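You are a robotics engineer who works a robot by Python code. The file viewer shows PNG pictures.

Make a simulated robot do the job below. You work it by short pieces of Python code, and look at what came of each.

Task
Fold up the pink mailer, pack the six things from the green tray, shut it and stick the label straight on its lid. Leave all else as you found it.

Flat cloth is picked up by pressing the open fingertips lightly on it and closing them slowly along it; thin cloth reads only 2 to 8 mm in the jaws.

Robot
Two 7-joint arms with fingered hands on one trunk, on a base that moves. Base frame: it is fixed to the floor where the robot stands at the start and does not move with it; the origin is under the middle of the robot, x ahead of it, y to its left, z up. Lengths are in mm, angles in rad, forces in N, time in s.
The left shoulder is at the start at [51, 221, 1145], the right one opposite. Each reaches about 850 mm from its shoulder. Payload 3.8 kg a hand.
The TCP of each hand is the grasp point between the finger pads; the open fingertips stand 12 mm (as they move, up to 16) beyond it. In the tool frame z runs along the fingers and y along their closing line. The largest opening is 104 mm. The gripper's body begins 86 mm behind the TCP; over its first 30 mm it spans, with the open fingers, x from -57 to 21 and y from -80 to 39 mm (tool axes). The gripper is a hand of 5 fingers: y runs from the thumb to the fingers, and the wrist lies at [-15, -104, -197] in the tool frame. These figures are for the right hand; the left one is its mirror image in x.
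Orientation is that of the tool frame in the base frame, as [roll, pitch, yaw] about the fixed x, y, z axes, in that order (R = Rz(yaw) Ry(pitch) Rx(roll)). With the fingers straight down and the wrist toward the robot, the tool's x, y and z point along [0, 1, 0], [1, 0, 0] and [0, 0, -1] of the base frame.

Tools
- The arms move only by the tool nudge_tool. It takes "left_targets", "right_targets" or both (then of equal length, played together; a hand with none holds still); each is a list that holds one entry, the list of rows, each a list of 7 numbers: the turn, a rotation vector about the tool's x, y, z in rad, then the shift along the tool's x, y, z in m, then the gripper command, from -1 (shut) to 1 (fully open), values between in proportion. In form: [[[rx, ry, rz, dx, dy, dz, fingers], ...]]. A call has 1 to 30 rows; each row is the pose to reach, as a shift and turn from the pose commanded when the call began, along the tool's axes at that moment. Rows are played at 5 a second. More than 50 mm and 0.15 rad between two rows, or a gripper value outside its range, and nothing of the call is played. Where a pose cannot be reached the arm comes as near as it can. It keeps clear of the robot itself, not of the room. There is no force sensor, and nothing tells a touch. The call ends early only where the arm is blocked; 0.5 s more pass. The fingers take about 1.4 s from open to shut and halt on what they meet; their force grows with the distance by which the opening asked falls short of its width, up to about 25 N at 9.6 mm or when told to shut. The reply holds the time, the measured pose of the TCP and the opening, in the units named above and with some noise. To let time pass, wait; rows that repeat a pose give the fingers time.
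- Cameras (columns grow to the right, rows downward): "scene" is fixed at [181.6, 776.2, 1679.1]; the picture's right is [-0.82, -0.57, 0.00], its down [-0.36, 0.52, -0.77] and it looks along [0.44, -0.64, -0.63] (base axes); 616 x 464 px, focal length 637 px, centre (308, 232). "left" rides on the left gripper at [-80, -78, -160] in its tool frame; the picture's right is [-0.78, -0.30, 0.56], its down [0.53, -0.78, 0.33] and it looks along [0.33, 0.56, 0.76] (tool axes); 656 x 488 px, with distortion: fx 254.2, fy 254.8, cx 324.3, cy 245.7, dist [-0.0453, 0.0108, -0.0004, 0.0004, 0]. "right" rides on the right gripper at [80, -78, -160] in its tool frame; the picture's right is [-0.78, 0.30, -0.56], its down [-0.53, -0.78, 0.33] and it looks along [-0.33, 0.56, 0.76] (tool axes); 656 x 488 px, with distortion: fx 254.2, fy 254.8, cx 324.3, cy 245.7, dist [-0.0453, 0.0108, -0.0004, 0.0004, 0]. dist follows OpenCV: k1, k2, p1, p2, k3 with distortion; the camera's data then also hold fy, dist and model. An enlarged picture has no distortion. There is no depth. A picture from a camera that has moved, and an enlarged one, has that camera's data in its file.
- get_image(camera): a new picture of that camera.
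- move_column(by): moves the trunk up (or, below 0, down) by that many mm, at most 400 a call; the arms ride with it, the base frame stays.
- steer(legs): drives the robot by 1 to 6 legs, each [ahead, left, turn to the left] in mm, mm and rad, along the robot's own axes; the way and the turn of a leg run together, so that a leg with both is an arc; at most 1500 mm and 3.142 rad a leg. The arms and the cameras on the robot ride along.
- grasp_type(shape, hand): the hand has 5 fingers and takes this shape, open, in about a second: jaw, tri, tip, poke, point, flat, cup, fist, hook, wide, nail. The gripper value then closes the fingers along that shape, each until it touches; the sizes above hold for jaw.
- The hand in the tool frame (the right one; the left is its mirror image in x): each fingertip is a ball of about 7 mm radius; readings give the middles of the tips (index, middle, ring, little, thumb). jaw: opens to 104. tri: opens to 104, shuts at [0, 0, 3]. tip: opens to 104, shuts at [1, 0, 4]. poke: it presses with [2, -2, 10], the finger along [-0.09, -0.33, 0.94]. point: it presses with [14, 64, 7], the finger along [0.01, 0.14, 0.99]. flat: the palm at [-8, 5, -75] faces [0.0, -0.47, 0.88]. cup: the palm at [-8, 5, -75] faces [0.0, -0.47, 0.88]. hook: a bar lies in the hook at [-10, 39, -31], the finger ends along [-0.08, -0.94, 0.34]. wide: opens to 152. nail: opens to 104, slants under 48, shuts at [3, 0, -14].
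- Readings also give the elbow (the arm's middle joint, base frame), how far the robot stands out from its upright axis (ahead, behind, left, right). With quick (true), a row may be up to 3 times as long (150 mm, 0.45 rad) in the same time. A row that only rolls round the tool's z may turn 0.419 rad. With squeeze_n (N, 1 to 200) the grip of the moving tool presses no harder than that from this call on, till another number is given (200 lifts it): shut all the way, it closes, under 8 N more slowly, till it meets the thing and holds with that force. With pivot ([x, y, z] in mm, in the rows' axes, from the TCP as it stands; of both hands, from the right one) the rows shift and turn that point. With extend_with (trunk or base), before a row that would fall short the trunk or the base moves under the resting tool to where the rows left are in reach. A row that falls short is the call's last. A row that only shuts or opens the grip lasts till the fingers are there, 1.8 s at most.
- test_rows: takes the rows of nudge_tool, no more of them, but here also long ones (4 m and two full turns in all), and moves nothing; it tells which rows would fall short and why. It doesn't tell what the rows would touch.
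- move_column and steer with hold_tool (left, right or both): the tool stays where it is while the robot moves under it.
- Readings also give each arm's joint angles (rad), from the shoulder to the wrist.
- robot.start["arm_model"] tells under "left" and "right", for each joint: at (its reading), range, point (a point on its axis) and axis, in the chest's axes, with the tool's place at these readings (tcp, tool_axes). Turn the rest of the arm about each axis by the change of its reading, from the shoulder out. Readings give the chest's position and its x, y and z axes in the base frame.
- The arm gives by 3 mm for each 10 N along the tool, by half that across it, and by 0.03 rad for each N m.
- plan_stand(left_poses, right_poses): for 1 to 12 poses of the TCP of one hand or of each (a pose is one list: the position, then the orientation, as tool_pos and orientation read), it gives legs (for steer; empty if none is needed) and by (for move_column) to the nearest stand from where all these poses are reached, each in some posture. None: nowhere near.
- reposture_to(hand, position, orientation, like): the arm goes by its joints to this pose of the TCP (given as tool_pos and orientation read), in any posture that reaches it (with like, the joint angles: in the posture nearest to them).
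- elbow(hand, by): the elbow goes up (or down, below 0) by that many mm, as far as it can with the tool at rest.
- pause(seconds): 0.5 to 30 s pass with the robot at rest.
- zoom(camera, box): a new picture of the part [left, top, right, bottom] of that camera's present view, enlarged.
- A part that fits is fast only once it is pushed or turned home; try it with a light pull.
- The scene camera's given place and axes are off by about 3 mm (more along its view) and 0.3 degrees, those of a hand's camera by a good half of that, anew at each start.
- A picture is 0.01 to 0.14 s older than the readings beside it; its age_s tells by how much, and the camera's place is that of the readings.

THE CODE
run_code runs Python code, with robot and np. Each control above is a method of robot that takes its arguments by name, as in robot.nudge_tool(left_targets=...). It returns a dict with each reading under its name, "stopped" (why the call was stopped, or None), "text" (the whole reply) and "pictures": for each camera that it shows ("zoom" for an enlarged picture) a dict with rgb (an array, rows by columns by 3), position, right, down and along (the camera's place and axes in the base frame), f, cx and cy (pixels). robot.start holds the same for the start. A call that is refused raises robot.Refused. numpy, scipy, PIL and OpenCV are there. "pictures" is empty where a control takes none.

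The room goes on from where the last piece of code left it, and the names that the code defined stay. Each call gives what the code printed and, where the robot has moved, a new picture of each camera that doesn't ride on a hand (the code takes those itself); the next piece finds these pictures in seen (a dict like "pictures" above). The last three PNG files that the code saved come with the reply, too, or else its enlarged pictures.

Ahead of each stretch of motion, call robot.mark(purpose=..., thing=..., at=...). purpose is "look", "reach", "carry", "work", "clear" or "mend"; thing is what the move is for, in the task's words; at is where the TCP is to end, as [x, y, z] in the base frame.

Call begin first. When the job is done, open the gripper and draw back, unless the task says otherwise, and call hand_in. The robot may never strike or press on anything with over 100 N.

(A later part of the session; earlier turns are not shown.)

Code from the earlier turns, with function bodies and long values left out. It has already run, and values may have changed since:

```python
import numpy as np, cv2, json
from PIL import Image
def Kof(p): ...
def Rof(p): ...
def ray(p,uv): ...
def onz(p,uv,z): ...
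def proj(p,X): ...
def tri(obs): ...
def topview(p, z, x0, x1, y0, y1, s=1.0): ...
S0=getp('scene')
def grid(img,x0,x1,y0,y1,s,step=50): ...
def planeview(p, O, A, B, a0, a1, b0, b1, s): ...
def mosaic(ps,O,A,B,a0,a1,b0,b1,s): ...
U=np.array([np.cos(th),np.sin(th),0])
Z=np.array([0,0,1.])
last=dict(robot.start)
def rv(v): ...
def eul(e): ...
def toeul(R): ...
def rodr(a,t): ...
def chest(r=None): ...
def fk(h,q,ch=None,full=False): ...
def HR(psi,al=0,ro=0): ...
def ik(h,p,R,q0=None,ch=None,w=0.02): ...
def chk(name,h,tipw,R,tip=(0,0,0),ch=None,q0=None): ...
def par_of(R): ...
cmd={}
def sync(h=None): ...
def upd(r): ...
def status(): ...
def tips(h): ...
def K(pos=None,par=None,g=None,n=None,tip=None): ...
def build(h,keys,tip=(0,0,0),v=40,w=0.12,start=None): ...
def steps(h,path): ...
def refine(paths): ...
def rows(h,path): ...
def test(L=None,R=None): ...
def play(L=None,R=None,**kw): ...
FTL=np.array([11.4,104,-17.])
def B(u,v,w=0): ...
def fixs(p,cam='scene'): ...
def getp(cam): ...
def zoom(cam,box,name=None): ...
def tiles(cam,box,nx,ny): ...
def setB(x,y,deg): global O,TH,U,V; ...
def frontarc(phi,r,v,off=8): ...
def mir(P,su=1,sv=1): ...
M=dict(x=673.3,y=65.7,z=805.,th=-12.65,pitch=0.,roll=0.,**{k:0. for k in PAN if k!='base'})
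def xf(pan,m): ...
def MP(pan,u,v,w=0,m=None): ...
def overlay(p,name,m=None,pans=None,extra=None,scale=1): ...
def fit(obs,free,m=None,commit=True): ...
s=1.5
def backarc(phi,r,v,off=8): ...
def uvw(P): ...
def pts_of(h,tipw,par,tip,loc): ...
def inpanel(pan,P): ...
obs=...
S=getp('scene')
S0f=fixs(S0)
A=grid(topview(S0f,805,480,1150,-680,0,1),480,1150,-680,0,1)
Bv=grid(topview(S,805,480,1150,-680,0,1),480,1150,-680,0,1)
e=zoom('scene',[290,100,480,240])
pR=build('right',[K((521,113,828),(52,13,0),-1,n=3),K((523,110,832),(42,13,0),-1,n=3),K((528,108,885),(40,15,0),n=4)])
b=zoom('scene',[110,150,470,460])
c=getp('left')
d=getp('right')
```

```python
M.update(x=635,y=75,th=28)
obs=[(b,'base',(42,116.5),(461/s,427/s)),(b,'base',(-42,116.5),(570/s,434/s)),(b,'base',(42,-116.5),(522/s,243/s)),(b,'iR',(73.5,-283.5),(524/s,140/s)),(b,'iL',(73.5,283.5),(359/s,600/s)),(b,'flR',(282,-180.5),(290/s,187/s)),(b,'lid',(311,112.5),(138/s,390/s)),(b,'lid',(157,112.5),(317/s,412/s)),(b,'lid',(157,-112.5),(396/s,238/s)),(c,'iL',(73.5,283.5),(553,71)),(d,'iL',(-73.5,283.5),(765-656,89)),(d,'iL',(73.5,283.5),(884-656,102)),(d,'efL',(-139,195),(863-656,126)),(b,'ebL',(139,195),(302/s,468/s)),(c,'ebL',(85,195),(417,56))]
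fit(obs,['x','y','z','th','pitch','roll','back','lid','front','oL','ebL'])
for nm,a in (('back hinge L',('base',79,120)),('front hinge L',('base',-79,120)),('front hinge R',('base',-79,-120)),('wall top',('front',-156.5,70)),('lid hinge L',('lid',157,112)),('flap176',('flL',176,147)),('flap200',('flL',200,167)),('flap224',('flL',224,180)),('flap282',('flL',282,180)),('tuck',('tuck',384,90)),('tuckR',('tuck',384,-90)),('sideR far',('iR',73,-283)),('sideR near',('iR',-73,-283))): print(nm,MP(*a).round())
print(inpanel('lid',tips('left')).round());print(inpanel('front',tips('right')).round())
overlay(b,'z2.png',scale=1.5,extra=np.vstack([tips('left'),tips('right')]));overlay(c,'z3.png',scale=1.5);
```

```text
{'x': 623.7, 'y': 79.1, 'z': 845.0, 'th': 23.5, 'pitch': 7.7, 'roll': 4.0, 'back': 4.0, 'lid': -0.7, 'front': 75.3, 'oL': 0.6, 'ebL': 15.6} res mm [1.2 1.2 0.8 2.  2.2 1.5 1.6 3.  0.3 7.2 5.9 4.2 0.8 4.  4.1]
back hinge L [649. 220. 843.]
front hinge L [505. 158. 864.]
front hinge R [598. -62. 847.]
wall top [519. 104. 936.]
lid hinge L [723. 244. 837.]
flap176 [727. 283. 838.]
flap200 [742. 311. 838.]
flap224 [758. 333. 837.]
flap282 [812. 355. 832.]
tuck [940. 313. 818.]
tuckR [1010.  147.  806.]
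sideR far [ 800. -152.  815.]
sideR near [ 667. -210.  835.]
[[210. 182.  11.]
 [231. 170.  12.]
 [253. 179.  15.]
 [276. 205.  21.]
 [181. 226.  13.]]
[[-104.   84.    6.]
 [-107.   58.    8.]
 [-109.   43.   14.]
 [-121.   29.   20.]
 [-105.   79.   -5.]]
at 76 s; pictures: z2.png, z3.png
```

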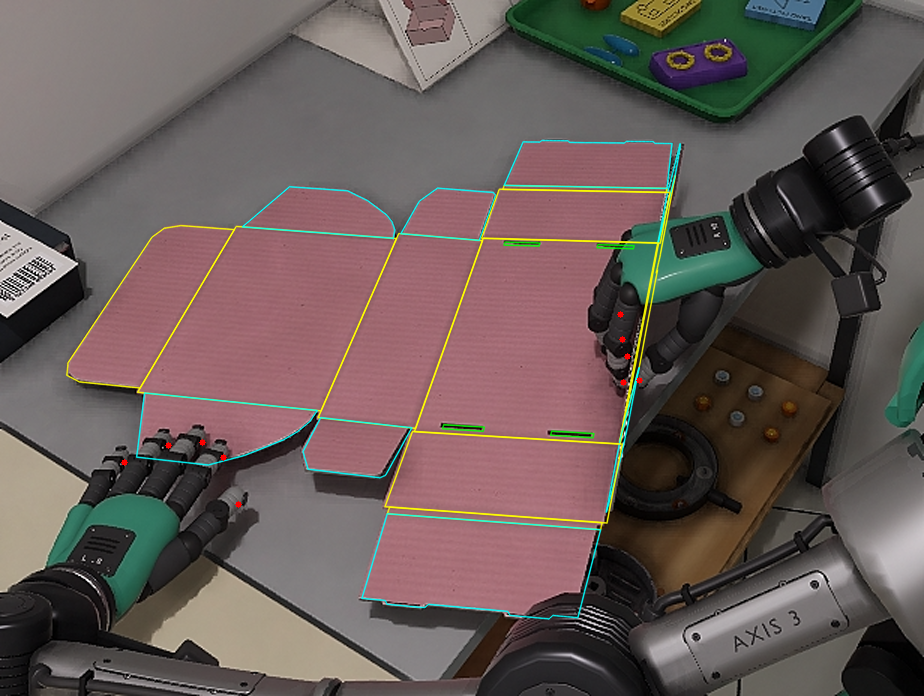

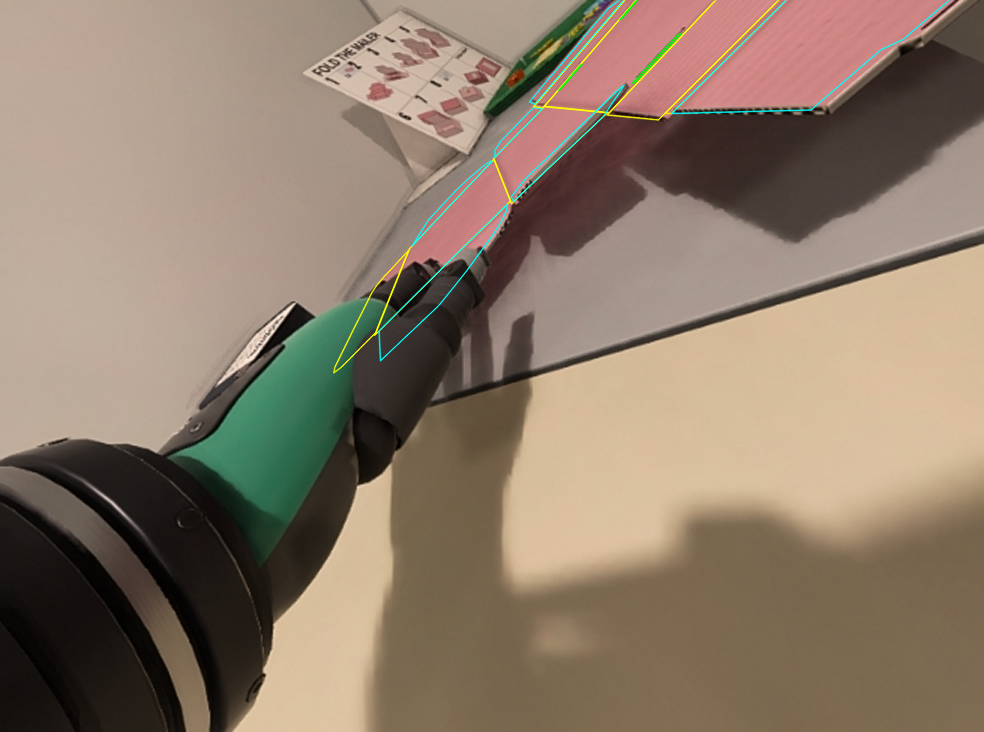

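```python
setB(623.7,79.1,23.5)
pL=build('left',[K(B(228,203,38),(-62,20,0),n=2),K(B(228,204,8),(-62,20,0),n=2),K(B(228,180,7),(-63,20,0),n=1),K(B(228,147,6.5),(-64,20,0),n=2)],tip=FTL)
pR=build('right',[K(n=6),K((526,108,829),(36,14,0),n=3)])
test(pL,pR)
robot.mark(purpose='reach',thing='pink mailer lid flap',at=[float(x) for x in pL[-1]['p']])
play(pL,pR);print(tips('left').round())
pR=build('right',[K((526,108,831),(32,14,0),0.3,n=3),K((522,106,845),(28,14,0),0.3,n=2),K((511,101,912),(25,14,0),0.3,n=3)])
robot.mark(purpose='clear',thing='pink mailer front wall',at=[511,101,912])
play(None,pR)
b=zoom('scene',[110,150,470,460])
M.update(z=812,pitch=-2,roll=2)
overlay(b,'z2.png',scale=1.5,extra=np.vstack([tips('left'),tips('right')]));
c=getp('left');d=getp('right');Image.fromarray(np.hstack([overlay(c,None),overlay(d,None)])).save('z3.png')
```

```text
9 rows; every row is in reach
left fingertips at the last pose, as now bent (base frame): [[746.0, 303.0, 817.0], [771.0, 303.0, 816.0], [787.0, 321.0, 818.0], [796.0, 353.0, 822.0], [701.0, 332.0, 825.0]]
right fingertips at the last pose, as now bent (base frame): [[524.0, 123.0, 829.0], [533.0, 100.0, 830.0], [543.0, 87.0, 831.0], [552.0, 74.0, 844.0], [515.0, 115.0, 829.0]]
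NOTE ["left joints allow a turn about the tool's z of: [0.349, -3.84]", "right joints allow a turn about the tool's z of: [1.396, -4.189]"]
left pos [720.5 383.1 762. ] par [-63.9  20.    0. ] dev [-3.1  0.7  2. ] [-0.    -0.     0.001] open 0.0 q [ 0.74  0.64 -0.15  0.82  1.61 -1.41 -1.58]
right pos [524.9 108.3 831.1] par [36.  14.3  0.2] dev [-1.1  0.3  2.1] [ 0.006 -0.002 -0.   ] open 2.5 q [ 0.66  0.47 -1.21  2.23  0.06 -1.25  0.79]
[[745. 305. 817.]
 [769. 303. 816.]
 [786. 322. 818.]
 [796. 355. 824.]
 [701. 332. 825.]]
NOTE ["right joints allow a turn about the tool's z of: [0.873, -4.363]"]
left pos [720.7 383.2 762.1] par [-63.9  20.    0. ] dev [-2.9  0.8  2.1] [-0.    -0.     0.001] open 0.0 q [ 0.75  0.64 -0.15  0.82  1.61 -1.41 -1.58]
right pos [507.  102.  912.4] par [25.2 14.2  0.1] dev [-4.   1.   0.4] [ 0.002 -0.003  0.003] open 67.3 q [ 0.7   0.3  -1.15  2.37 -0.01 -1.67  0.86]
at 80 s; pictures: scene, z2.png, z3.png
```

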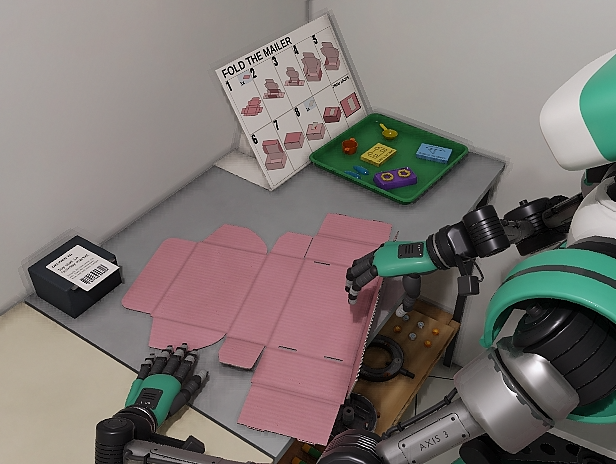

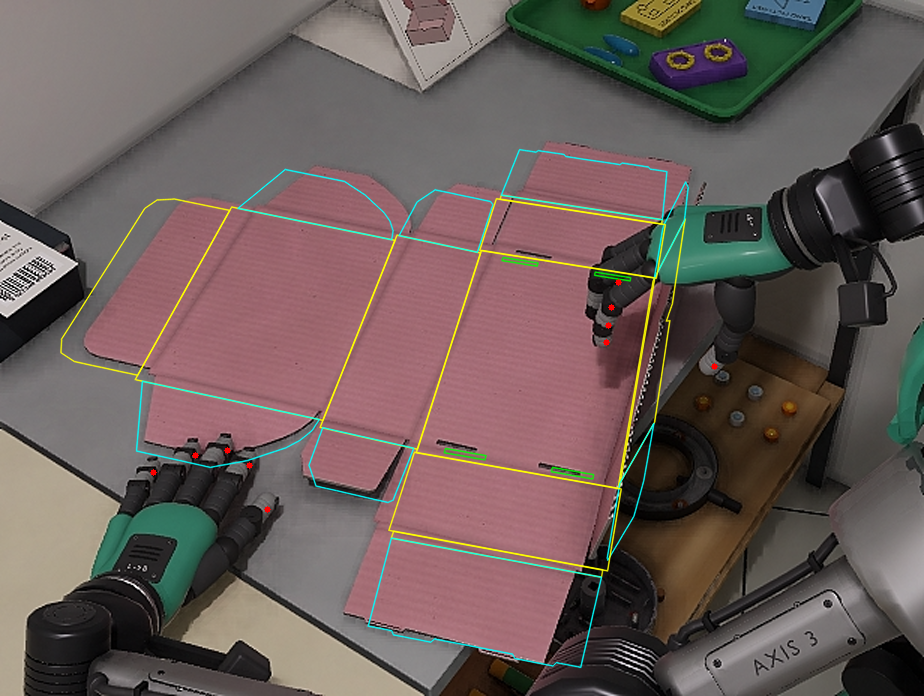

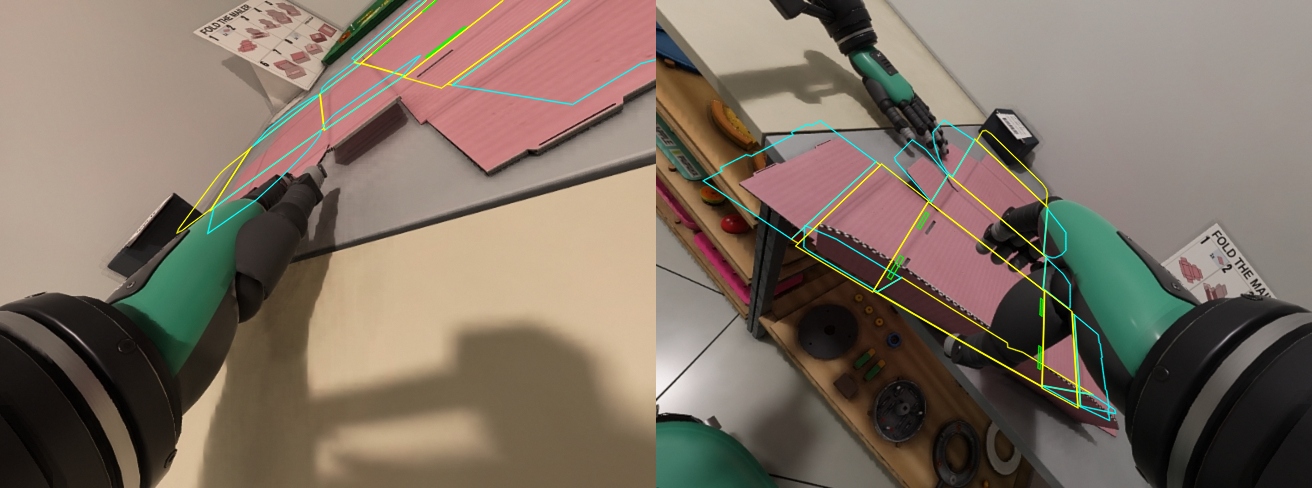

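```python
M.update(z=805,pitch=0,roll=0,back=0,lid=0,oL=0,th=20,x=622,y=55)
obs=[(b,'base',(42,116.5),(457/s,446/s)),(b,'base',(-42,116.5),(560/s,469/s)),(b,'base',(42,-116.5),(533/s,255/s)),(b,'iR',(73.5,-283.5),(548/s,142/s)),(b,'iL',(73.5,283.5),(344/s,613/s)),(b,'flR',(282,-180.5),(313/s,166/s)),(b,'flL',(282,180.5),(144/s,442/s)),(b,'lid',(311,112.5),(148/s,377/s)),(c,'iL',(73.5,283.5),(489,171)),(d,'iL',(-73.5,283.5),(740-656,183)),(d,'iL',(73.5,283.5),(831-656,139)),(b,'ebL',(139,195),(302/s,474/s)),(b,'ebL',(85,195),(375/s,490/s)),(d,'efL',(-139,195),(820-656,225))]
fit(obs,['x','y','th','ebL','front'])
print(inpanel('lid',tips('left')).round())
e=zoom('scene',[140,320,240,400]);overlay(e,'z1.png',extra=tips('left'),scale=1.5)
e=zoom('left',[240,120,400,240]);overlay(e,'z2.png',extra=tips('left'),scale=1.5)
e=zoom('right',[220,100,340,200]);overlay(e,'z3.png',extra=tips('left'),scale=1.5);
```

```text
{'x': 627.6, 'y': 67.8, 'th': 18.9, 'ebL': 17.9, 'front': 73.7} res mm [ 1.5  1.8  0.4  2.9  2.4  2.4  1.9  1.4  1.7  6.9 13.7  2.6  1.4  2.3]
[[189. 186.  13.]
 [211. 177.  11.]
 [232. 189.  13.]
 [253. 217.  19.]
 [155. 226.  20.]]
at 80 s; pictures: z1.png, z2.png, z3.png
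```

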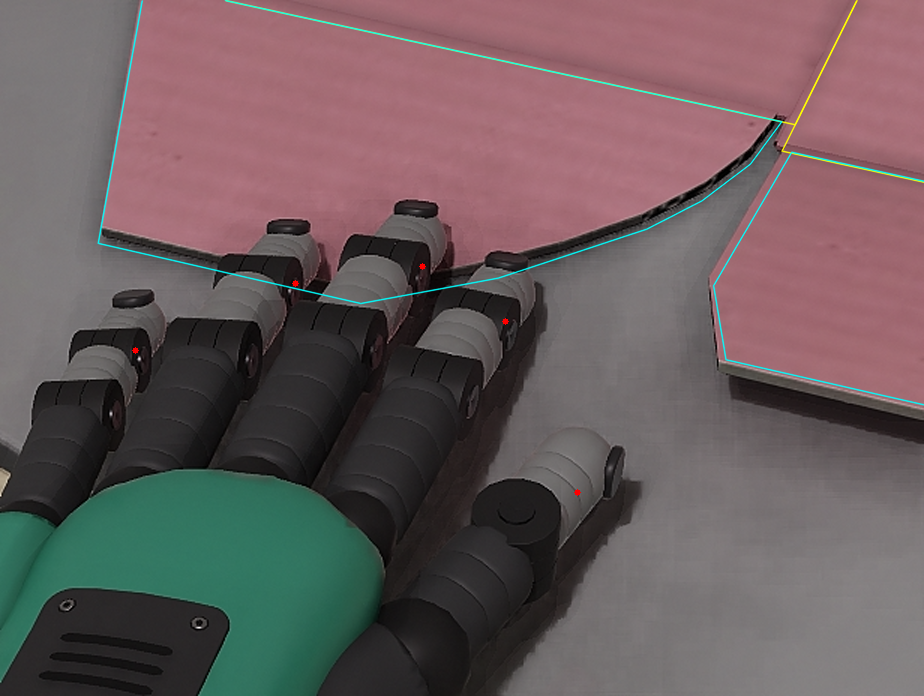

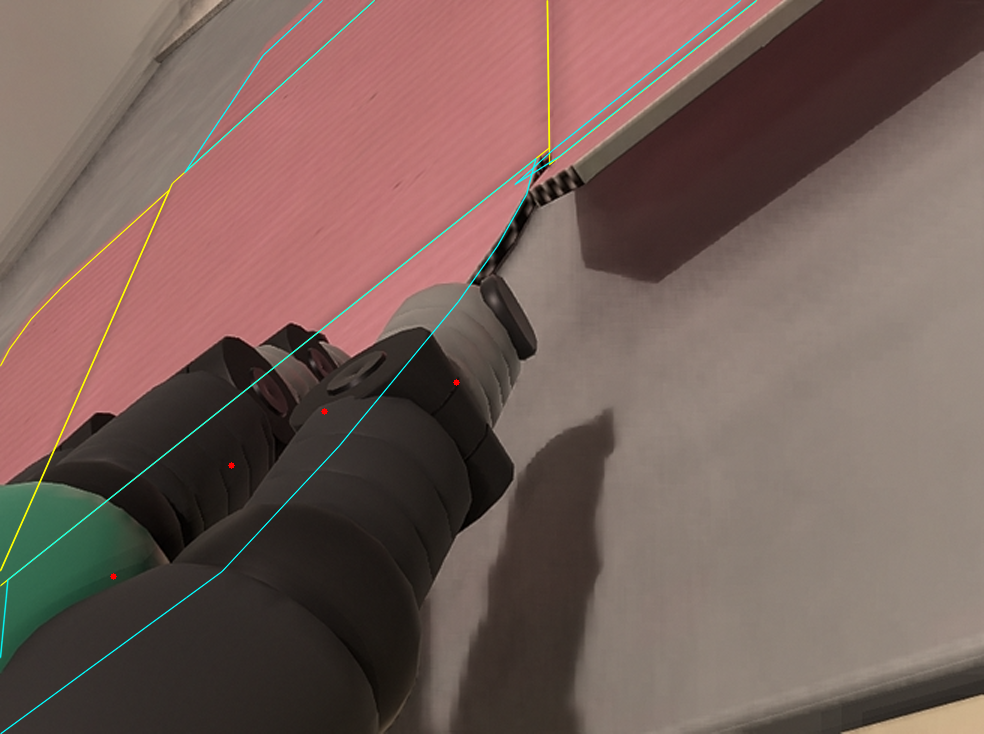

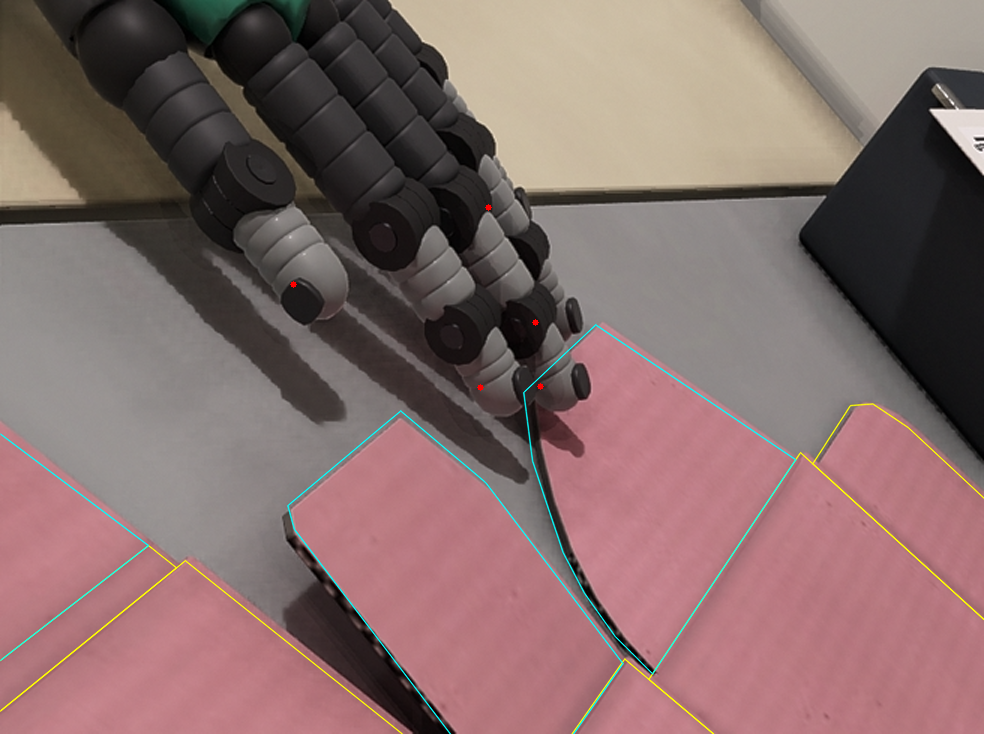

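```python
G=MP('front',-79-48,62,-1)
pL=build('left',[K(B(238,208,4),(-63,22,0),n=3)],tip=FTL)
pR=build('right',[K(G+Z*30-U*8,(21,14,0),0.0,n=2),K(G,(21,14,0),-0.2,n=2)])
test(pL,pR)
robot.mark(purpose='mend',thing='pink mailer front wall',at=[float(x) for x in G+Z*62])
play(pL,pR);play(None,[dict(cmd['right'],g=-1.)])
pR=build('right',[K(G+Z*62+U*4,(21,15,0),n=3)])
play(None,pR);print(tips('left').round(1),last['right_fingertips'])
b=zoom('scene',[110,150,470,460])
M.update(z=845,pitch=8,roll=3,back=4)
overlay(b,'z2.png',scale=1.5,extra=np.vstack([tips('left'),tips('right')]));
c=getp('left');d=getp('right');Image.fromarray(np.hstack([overlay(c,None),overlay(d,None)])).save('z3.png')
e=zoom('left',[220,100,420,250],'z1.png')
```

```text
4 rows; every row is in reach
left fingertips at the last pose, as now bent (base frame): [[757.0, 340.0, 814.0], [782.0, 340.0, 813.0], [798.0, 359.0, 815.0], [806.0, 391.0, 819.0], [712.0, 368.0, 820.0]]
right fingertips at the last pose, as now bent (base frame): [[555.0, 116.0, 858.0], [561.0, 100.0, 858.0], [565.0, 85.0, 862.0], [569.0, 70.0, 873.0], [481.0, 82.0, 839.0]]
NOTE ["left joints allow a turn about the tool's z of: [0.0, -3.665]", "right joints allow a turn about the tool's z of: [1.047, -4.538]"]
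left pos [733.3 418.4 756.4] par [-63.1  22.2   0.3] dev [-0.9  1.5  2.1] [-0.    -0.006 -0.001] open 0.0 q [ 1.04  0.6  -0.19  0.31  1.57 -1.48 -1.85]
right pos [516.5  96.1 851.4] par [20.9 14.1  0.2] dev [-3.6 -0.4  1.3] [ 0.003 -0.    -0.002] open 42.2 q [ 0.63  0.37 -1.23  2.27 -0.14 -1.54  0.96]
NOTE ["right joints allow a turn about the tool's z of: [1.047, -4.538]"]
left pos [733.1 417.1 756. ] par [-63.1  22.2   0.3] dev [-1.1  0.2  1.7] [-0.    -0.006 -0.002] open 0.0 q [ 1.05  0.6  -0.19  0.29  1.57 -1.48 -1.86]
right pos [516.5  96.3 851.4] par [20.9 14.1  0.2] dev [-3.6 -0.2  1.3] [ 0.003 -0.    -0.002] open 0.0 q [ 0.63  0.37 -1.23  2.27 -0.14 -1.54  0.96]
NOTE ["right joints allow a turn about the tool's z of: [0.698, -4.538]"]
left pos [733.1 417.2 755.9] par [-63.2  22.2   0.2] dev [-1.1  0.3  1.6] [-0.001 -0.004 -0.003] open 0.0 q [ 1.06  0.6  -0.19  0.29  1.57 -1.48 -1.86]
right pos [522.4  97.4 913.7] par [21.  15.1 -0.1] dev [-1.5 -0.4  1.6] [-0.001 -0.002 -0.   ] open 0.0 q [ 0.7   0.28 -1.14  2.34 -0.06 -1.69  0.88]
[[757.9 341.2 814.3]
 [782.  339.9 813.7]
 [798.3 358.5 815.1]
 [807.7 391.9 819.8]
 [713.  368.1 819.9]] [[6.0, 2.9, 3.2], [-12.0, 1.4, 3.2], [-27.5, 0.6, -0.5], [-42.2, 1.0, -12.4], [0.5, -8.6, 2.4]]
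at 86 s; pictures: scene, z2.png, z3.png, z1.png
```

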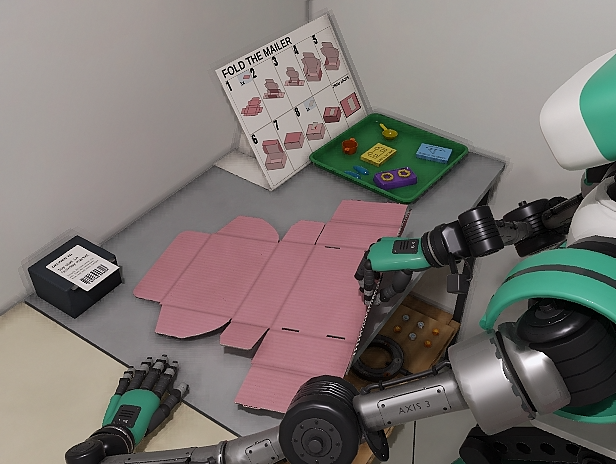

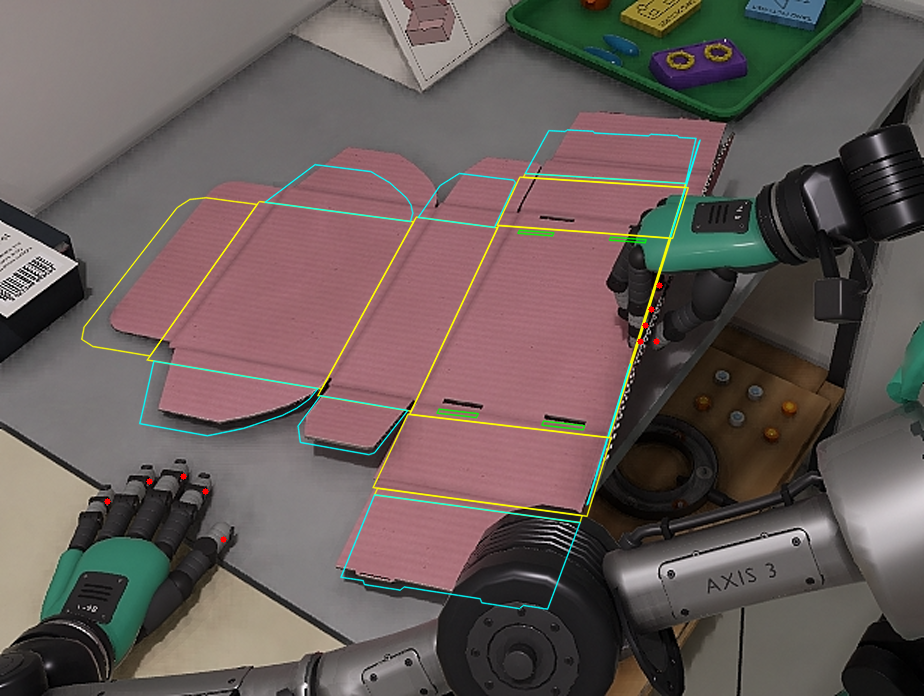

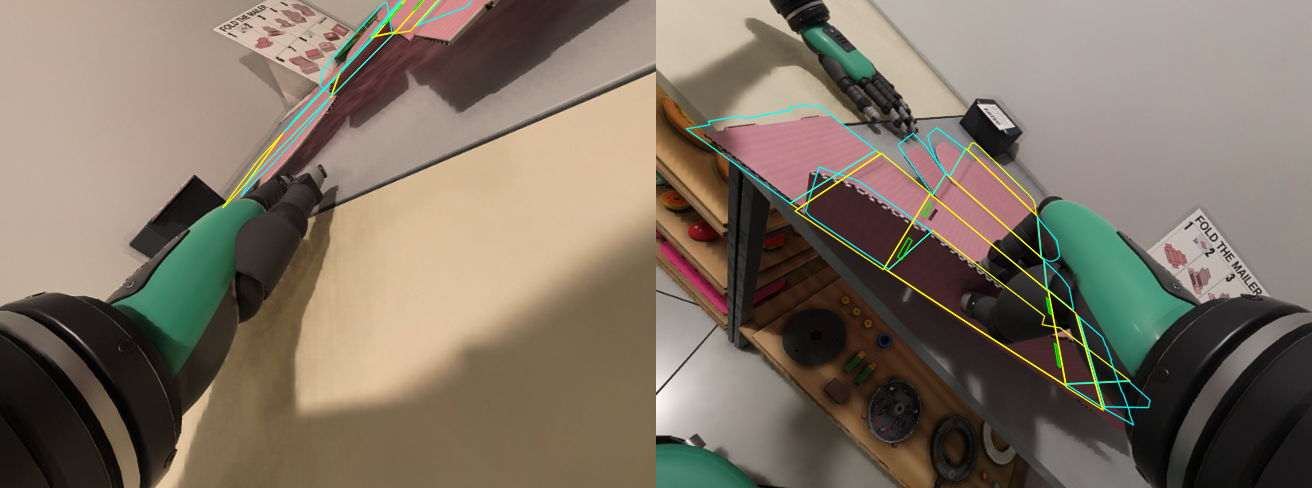

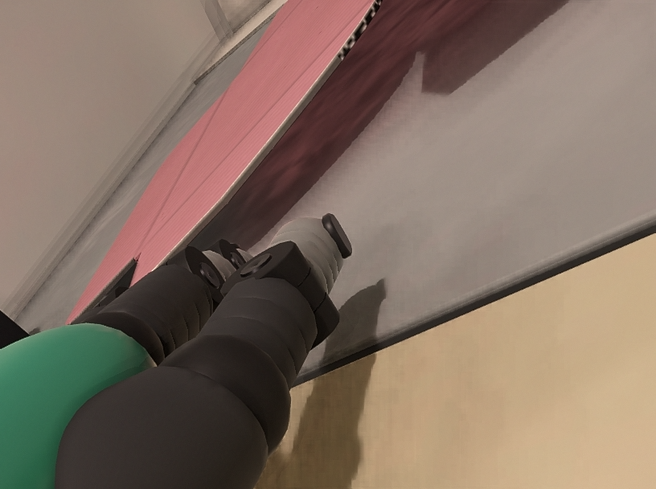

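```python
M.update(th=15,y=55)
obs=[(b,'base',(42,116.5),(462/s,403/s)),(b,'base',(-42,116.5),(565/s,420/s)),(b,'base',(42,-116.5),(557/s,219/s)),(b,'iR',(73.5,-283.5),(580/s,112/s)),(b,'iR',(-73.5,-283.5),(727/s,123/s)),(b,'iL',(73.5,283.5),(335/s,568/s)),(b,'flR',(282,-180.5),(350/s,148/s)),(b,'flL',(282,180.5),(160/s,408/s)),(b,'flL',(224,180.5),(222/s,421/s)),(b,'lid',(311,112.5),(168/s,347/s)),(b,'lid',(157,112.5),(329/s,381/s)),(e,'flL',(224,180.5),(227,206)),(e,'ebL',(139,195),(342,59)),(d,'iL',(-73.5,283.5),(692-656,128)),(d,'iL',(73.5,283.5),(820-656,114)),(d,'efL',(-139,195),(810-656,174))]
fit(obs,['x','y','z','th','pitch','roll','back','lid','front','oL'])
for nm,a in (('front hinge L',('base',-79,120)),('lid hinge L',('lid',157,112)),('flap200',('flL',200,167)),('flap224',('flL',224,180)),('flap282',('flL',282,180)),('tuck',('tuck',384,90)),('tuckR',('tuck',384,-90))): print(nm,MP(*a).round())
print(inpanel('lid',tips('left')).round())
FTL=np.array(last['left_fingertips'][1]);print(last['left_fingertips'])
tgt=MP('lid',232,126);tgt[2]=811
print(inpanel('lid',pts_of('left',tgt,(-70,23,0),FTL,last['left_fingertips'])).round())
chk('ins','left',tgt,HR(-70,23,0),FTL);
```

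```text
{'x': 620.2, 'y': 63.0, 'z': 853.4, 'th': 14.5, 'pitch': 8.6, 'roll': -0.1, 'back': -11.5, 'lid': 22.7, 'front': 65.4, 'oL': -0.9} res mm [ 3.   3.1  1.8  1.4  1.4  4.   3.   3.7  8.3  4.6 12.5  3.  21.4  7.5 11.9  9.8]
front hinge L [514. 160. 865.]
lid hinge L [738. 209. 814.]
flap200 [766. 273. 816.]
flap224 [786. 292. 817.]
flap282 [842. 306. 820.]
tuck [963. 245. 825.]
tuckR [1009.   71.  825.]
[[209. 235.  -2.]
 [232. 228.  -4.]
 [252. 241.  -3.]
 [270. 271.   1.]
 [173. 272.   5.]]
[[-12.0, 95.2, -24.3], [8.9, 106.1, -19.2], [31.9, 98.0, -23.9], [55.4, 76.1, -37.8], [-39.9, 56.4, -46.3]]
[[210. 136.  -5.]
 [232. 126.  -7.]
 [254. 137.  -6.]
 [275. 165.  -3.]
 [178. 177.   1.]]
ins                    err   2.3  0.01 q [ 1.15  0.44 -0.38  0.2   1.65 -1.42 -1.88] elbow [ 446.  361. 1026.] wrist [719. 489. 895.]
at 86 s; pictures: none, as the robot has not moved
```

```python
M.update(back=4,lid=0)
obs2=[o for i,o in enumerate(obs) if i not in(12,)]
fit(obs2,['x','y','z','th','pitch','roll','back','front','oL'])
for nm,a in (('front hinge L',('base',-79,120)),('lid hinge L',('lid',157,112)),('flap200',('flL',200,167)),('flap224',('flL',224,180)),('flap282',('flL',282,180)),('tuck',('tuck',384,90)),('tuckR',('tuck',384,-90))): print(nm,MP(*a).round())
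print(inpanel('lid',tips('left')).round())
tgt=MP('lid',226,124);tgt[2]=811;print(tgt)
print(inpanel('lid',pts_of('left',tgt,(-68,23,0),FTL,last['left_fingertips'])).round())
chk('ins','left',tgt,HR(-68,23,0),FTL);
overlay(b,'z2.png',scale=1.5);overlay(e,'z1.png',scale=1.5);
```

```text
{'x': 617.7, 'y': 60.4, 'z': 853.3, 'th': 15.0, 'pitch': 9.3, 'roll': 0.0, 'back': 2.9, 'front': 66.8, 'oL': 0.2} res mm [3.7 3.1 1.4 0.5 0.3 3.1 4.6 4.2 3.6 1.  4.5 5.3 3.  9.6 7.4]
front hinge L [511. 156. 866.]
lid hinge L [739. 209. 832.]
flap200 [766. 273. 827.]
flap224 [786. 292. 824.]
flap282 [841. 307. 818.]
tuck [962. 246. 807.]
tuckR [1009.   72.  807.]
[[211. 235. -12.]
 [234. 227. -10.]
 [255. 241.  -6.]
 [272. 271.   1.]
 [175. 272. -10.]]
[801.95  238.207 811.   ]
[[205. 133. -15.]
 [227. 124. -13.]
 [249. 136. -10.]
 [269. 164.  -3.]
 [172. 174. -14.]]
ins                    err   0.0  0.00 q [ 0.95  0.48 -0.22  0.53  1.56 -1.41 -1.71] elbow [413. 375. 985.] wrist [709. 485. 893.]
at 86 s; pictures: z2.png, z1.png
```

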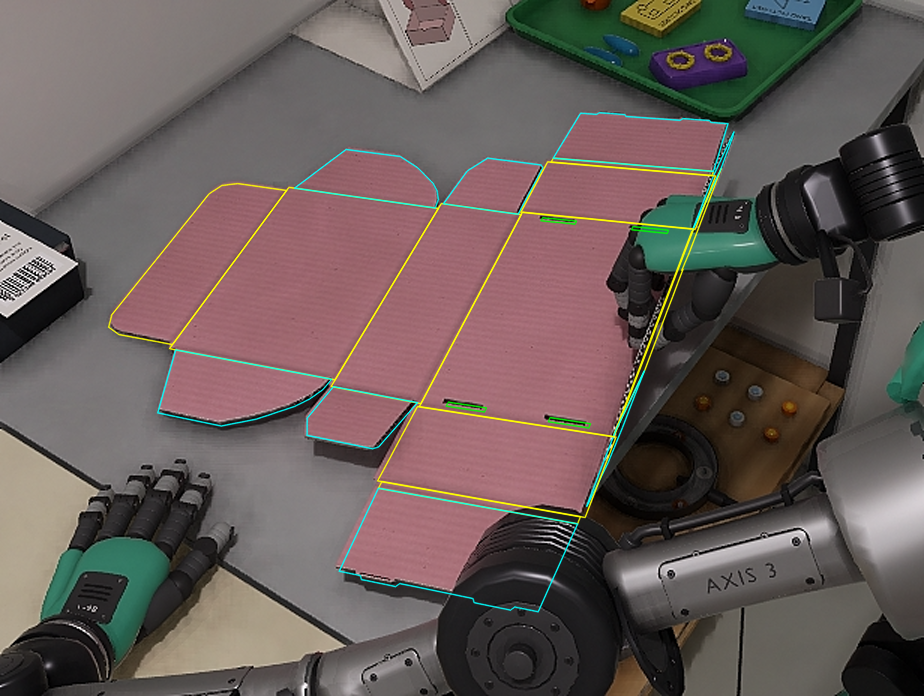

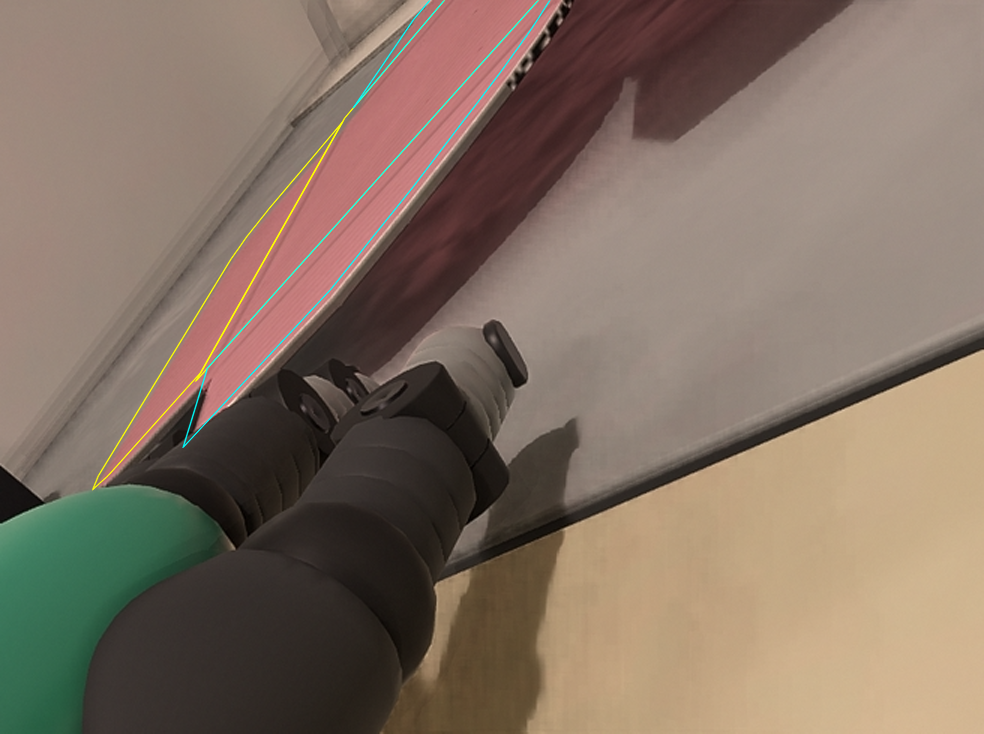

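```python
p0=cmd['right']['p'].copy()
pR=build('right',[K(p0+Z*45+U*6,n=3),K(n=7),K(p0-Z*61-U*1,n=5)])
pL=build('left',[K(n=3),K((780,315,811),(-66,23,0),n=2),K((797,238,811),(-68,23,0),n=4)],tip=FTL)
test(pL,pR)
robot.mark(purpose='reach',thing='pink mailer lid flap',at=[float(x) for x in pL[-1]['p']])
play(pL,pR);print(tips('left').round(1))
b=zoom('scene',[110,150,470,460])
M.update(z=812,pitch=-3,roll=2,back=1,front=74)
overlay(b,'z2.png',scale=1.5,extra=np.vstack([tips('left'),tips('right')]));
c=getp('left');d=getp('right');Image.fromarray(np.hstack([overlay(c,None),overlay(d,None)])).save('z3.png')
```

```text
15 rows; every row is in reach
left fingertips at the last pose, as now bent (base frame): [[771.0, 240.0, 813.0], [795.0, 238.0, 812.0], [813.0, 255.0, 814.0], [824.0, 287.0, 817.0], [728.0, 272.0, 818.0]]
right fingertips at the last pose, as now bent (base frame): [[523.0, 104.0, 850.0], [528.0, 87.0, 850.0], [532.0, 71.0, 853.0], [534.0, 57.0, 865.0], [514.0, 94.0, 848.0]]
NOTE ["left joints allow a turn about the tool's z of: [0.175, -3.665]", "right joints allow a turn about the tool's z of: [1.047, -4.538]"]
left pos [752.5 318.1 752.7] par [-68.2  23.    0.3] dev [-2.5 -0.2  0.8] [ 0.002 -0.006 -0.003] open 0.0 q [ 0.88  0.49 -0.18  0.64  1.55 -1.41 -1.67]
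right pos [521.6  97.5 852.6] par [20.9 15.3 -0.1] dev [-1.3 -0.   1.5] [-0.    -0.005 -0.002] open 0.0 q [ 0.62  0.36 -1.22  2.27 -0.16 -1.52  0.96]
[[770.1 241.  812.2]
 [794.  237.6 811.9]
 [811.2 254.5 813.5]
 [824.1 287.2 817.6]
 [727.7 271.7 817.1]]
at 89 s; pictures: scene, z2.png, z3.png
```

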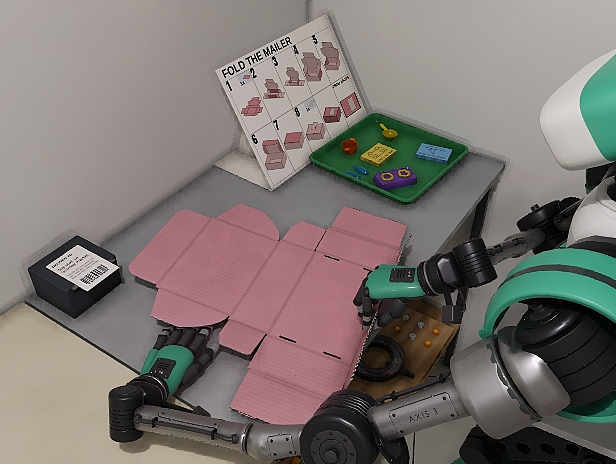

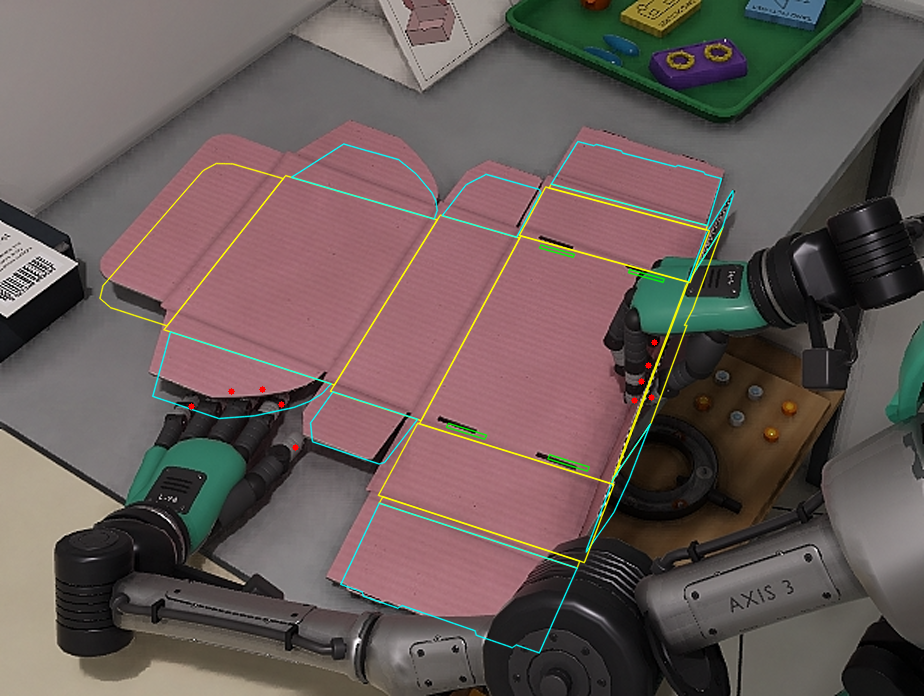

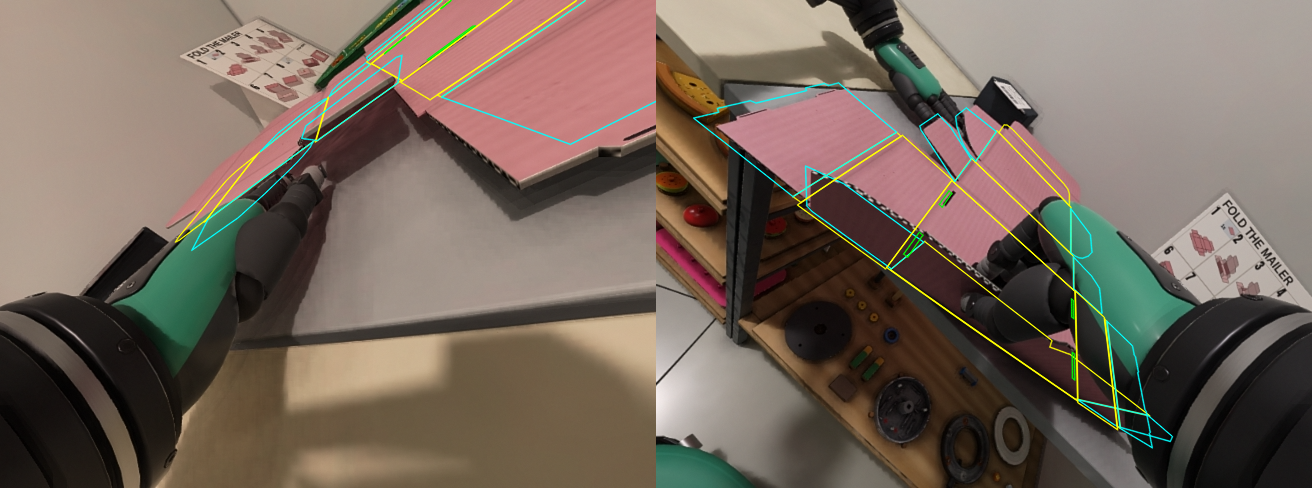

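```python
p0=cmd['right']['p'].copy()
pR=build('right',[K(p0+[0,0,1],None,-0.1,n=3),K(p0+Z*62-U*14,None,-0.1,n=3)])
robot.mark(purpose='clear',thing='pink mailer front wall',at=[float(x) for x in pR[-1]['p']])
play(None,pR)
b=zoom('scene',[110,150,470,460])
M.update(x=625,y=60,th=14,z=812,pitch=-4,roll=1,back=2)
overlay(b,'z2.png',scale=1.5,extra=np.vstack([tips('left'),tips('right')]));
c=getp('left');d=getp('right');Image.fromarray(np.hstack([c['rgb'],d['rgb']])).save('z3.png')
```

```text
NOTE ["right joints allow a turn about the tool's z of: [0.698, -4.538]"]
left pos [752.5 318.3 752.5] par [-68.1  22.8   0.3] dev [-2.5  0.   0.6] [ 0.004 -0.004 -0.002] open 0.0 q [ 0.88  0.49 -0.18  0.64  1.55 -1.41 -1.67]
right pos [508.7  92.9 912.5] par [21.  15.2 -0.1] dev [-0.7 -1.  -0.6] [ 0.    -0.004 -0.   ] open 46.9 q [ 0.68  0.3  -1.16  2.39 -0.08 -1.72  0.89]
at 92 s; pictures: scene, z2.png, z3.png
```

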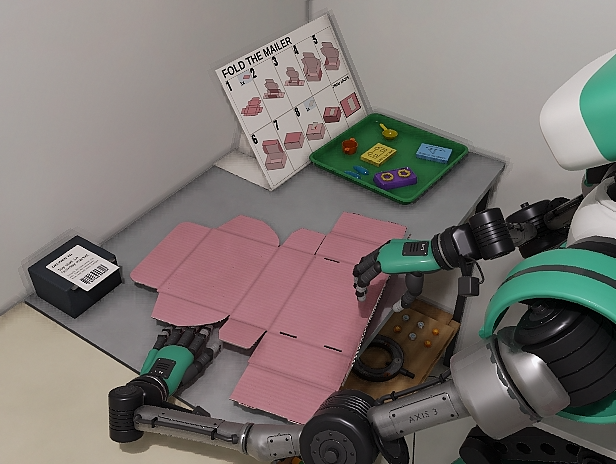

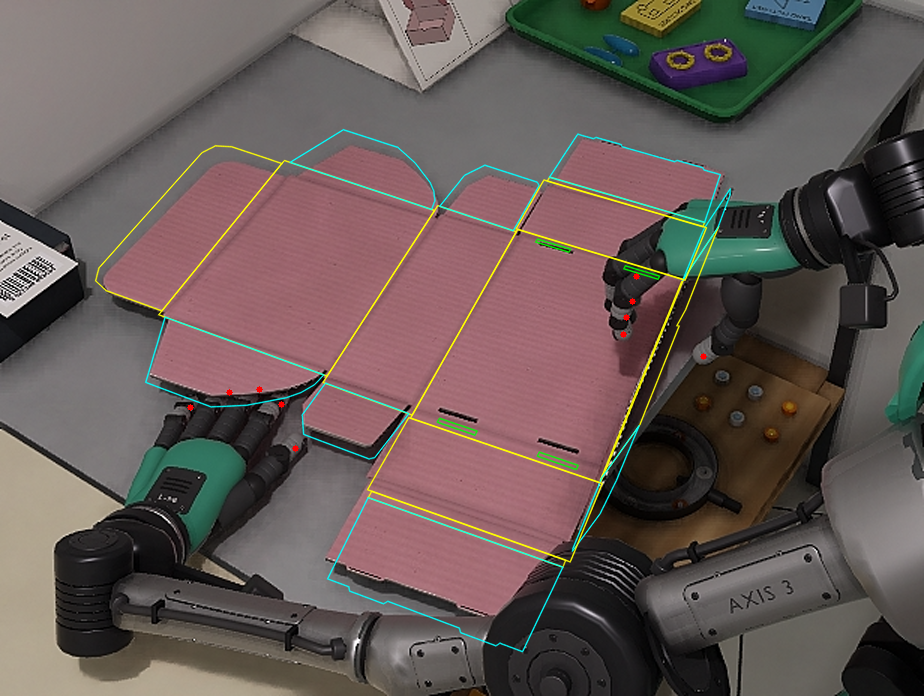

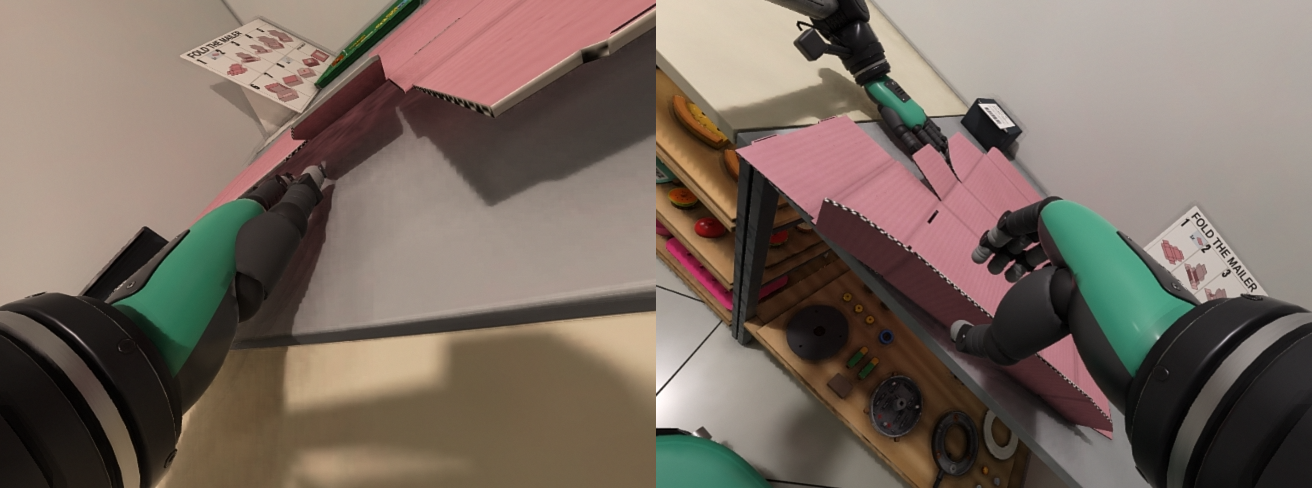

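```python
obs=[(b,'base',(42,116.5),(458/s,415/s)),(b,'base',(-42,116.5),(558/s,446/s)),(b,'base',(42,-116.5),(555/s,246/s)),(b,'iR',(73.5,-283.5),(580/s,138/s)),(b,'iR',(-73.5,-283.5),(723/s,176/s)),(b,'iL',(73.5,283.5),(326/s,561/s)),(b,'flR',(282,-180.5),(352/s,146/s)),(b,'flL',(282,180.5),(150/s,376/s)),(b,'lid',(311,112.5),(161/s,314/s)),(b,'lid',(157,112.5),(326/s,371/s)),(c,'iL',(73.5,283.5),(492,110)),(d,'iL',(-73.5,283.5),(736-656,150)),(d,'iL',(73.5,283.5),(844-656,115)),(d,'efL',(-139,195),(826-656,200)),(d,'base',(42,116.5),(933-656,217))]
fit(obs,['x','y','z','th','pitch','roll','back','lid','front'])
print(MP('front',-156.5,60),inpanel('lid',tips('left')).round())
pR=build('right',[K(cmd['right']['p']+Z*16+U*10,None,-0.4,n=2),K(B(-34,45,116),(TH,13,0),-0.8,n=2),K(B(-23,45,70),n=2),K(B(-23,45,24),n=2),K(B(-23,45,1),n=3)])
test(None,pR)
robot.mark(purpose='reach',thing='pink mailer base',at=[float(x) for x in pR[-1]['p']])
play(None,pR);print(tips('right').round())
b=zoom('scene',[110,150,470,460])
M.update(z=805,pitch=0,roll=0,back=10)
overlay(b,'z2.png',scale=1.5,extra=np.vstack([tips('left'),tips('right')]));
c=getp('left');d=getp('right');Image.fromarray(np.hstack([overlay(c,None),overlay(d,None)])).save('z3.png')
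```

```text
{'x': 623.6, 'y': 57.1, 'z': 819.4, 'th': 13.7, 'pitch': -0.4, 'roll': 4.0, 'back': 0.5, 'lid': 2.5, 'front': 72.7} res mm [1.  2.2 1.3 4.3 0.4 1.6 5.5 2.4 1.5 2.6 4.3 3.7 2.5 3.  1.4]
[511.855  86.209 895.926] [[185. 143. -21.]
 [209. 134. -23.]
 [230. 146. -23.]
 [249. 175. -22.]
 [151. 183. -17.]]
11 rows; every row is in reach
right fingertips at the last pose, as now bent (base frame): [[618.0, 108.0, 811.0], [622.0, 92.0, 812.0], [625.0, 76.0, 815.0], [628.0, 61.0, 827.0], [560.0, 88.0, 798.0]]
NOTE ["right joints allow a turn about the tool's z of: [1.047, -4.189]"]
left pos [750.5 318.5 752.9] par [-68.1  22.8   0.3] dev [-4.5  0.2  1. ] [ 0.005 -0.005 -0.002] open 0.0 q [ 0.88  0.49 -0.18  0.64  1.55 -1.41 -1.67]
right pos [588.2  96.1 814.9] par [13.8 13.4  0.5] dev [-2.4  0.7  8.9] [ 0.009 -0.005  0.001] open 12.3 q [ 0.64  0.3  -1.14  2.02 -0.13 -1.42  1.  ]
[[599. 106. 814.]
 [603.  89. 814.]
 [606.  74. 818.]
 [611.  57. 831.]
 [581.  94. 812.]]
at 95 s; pictures: scene, z2.png, z3.png
```

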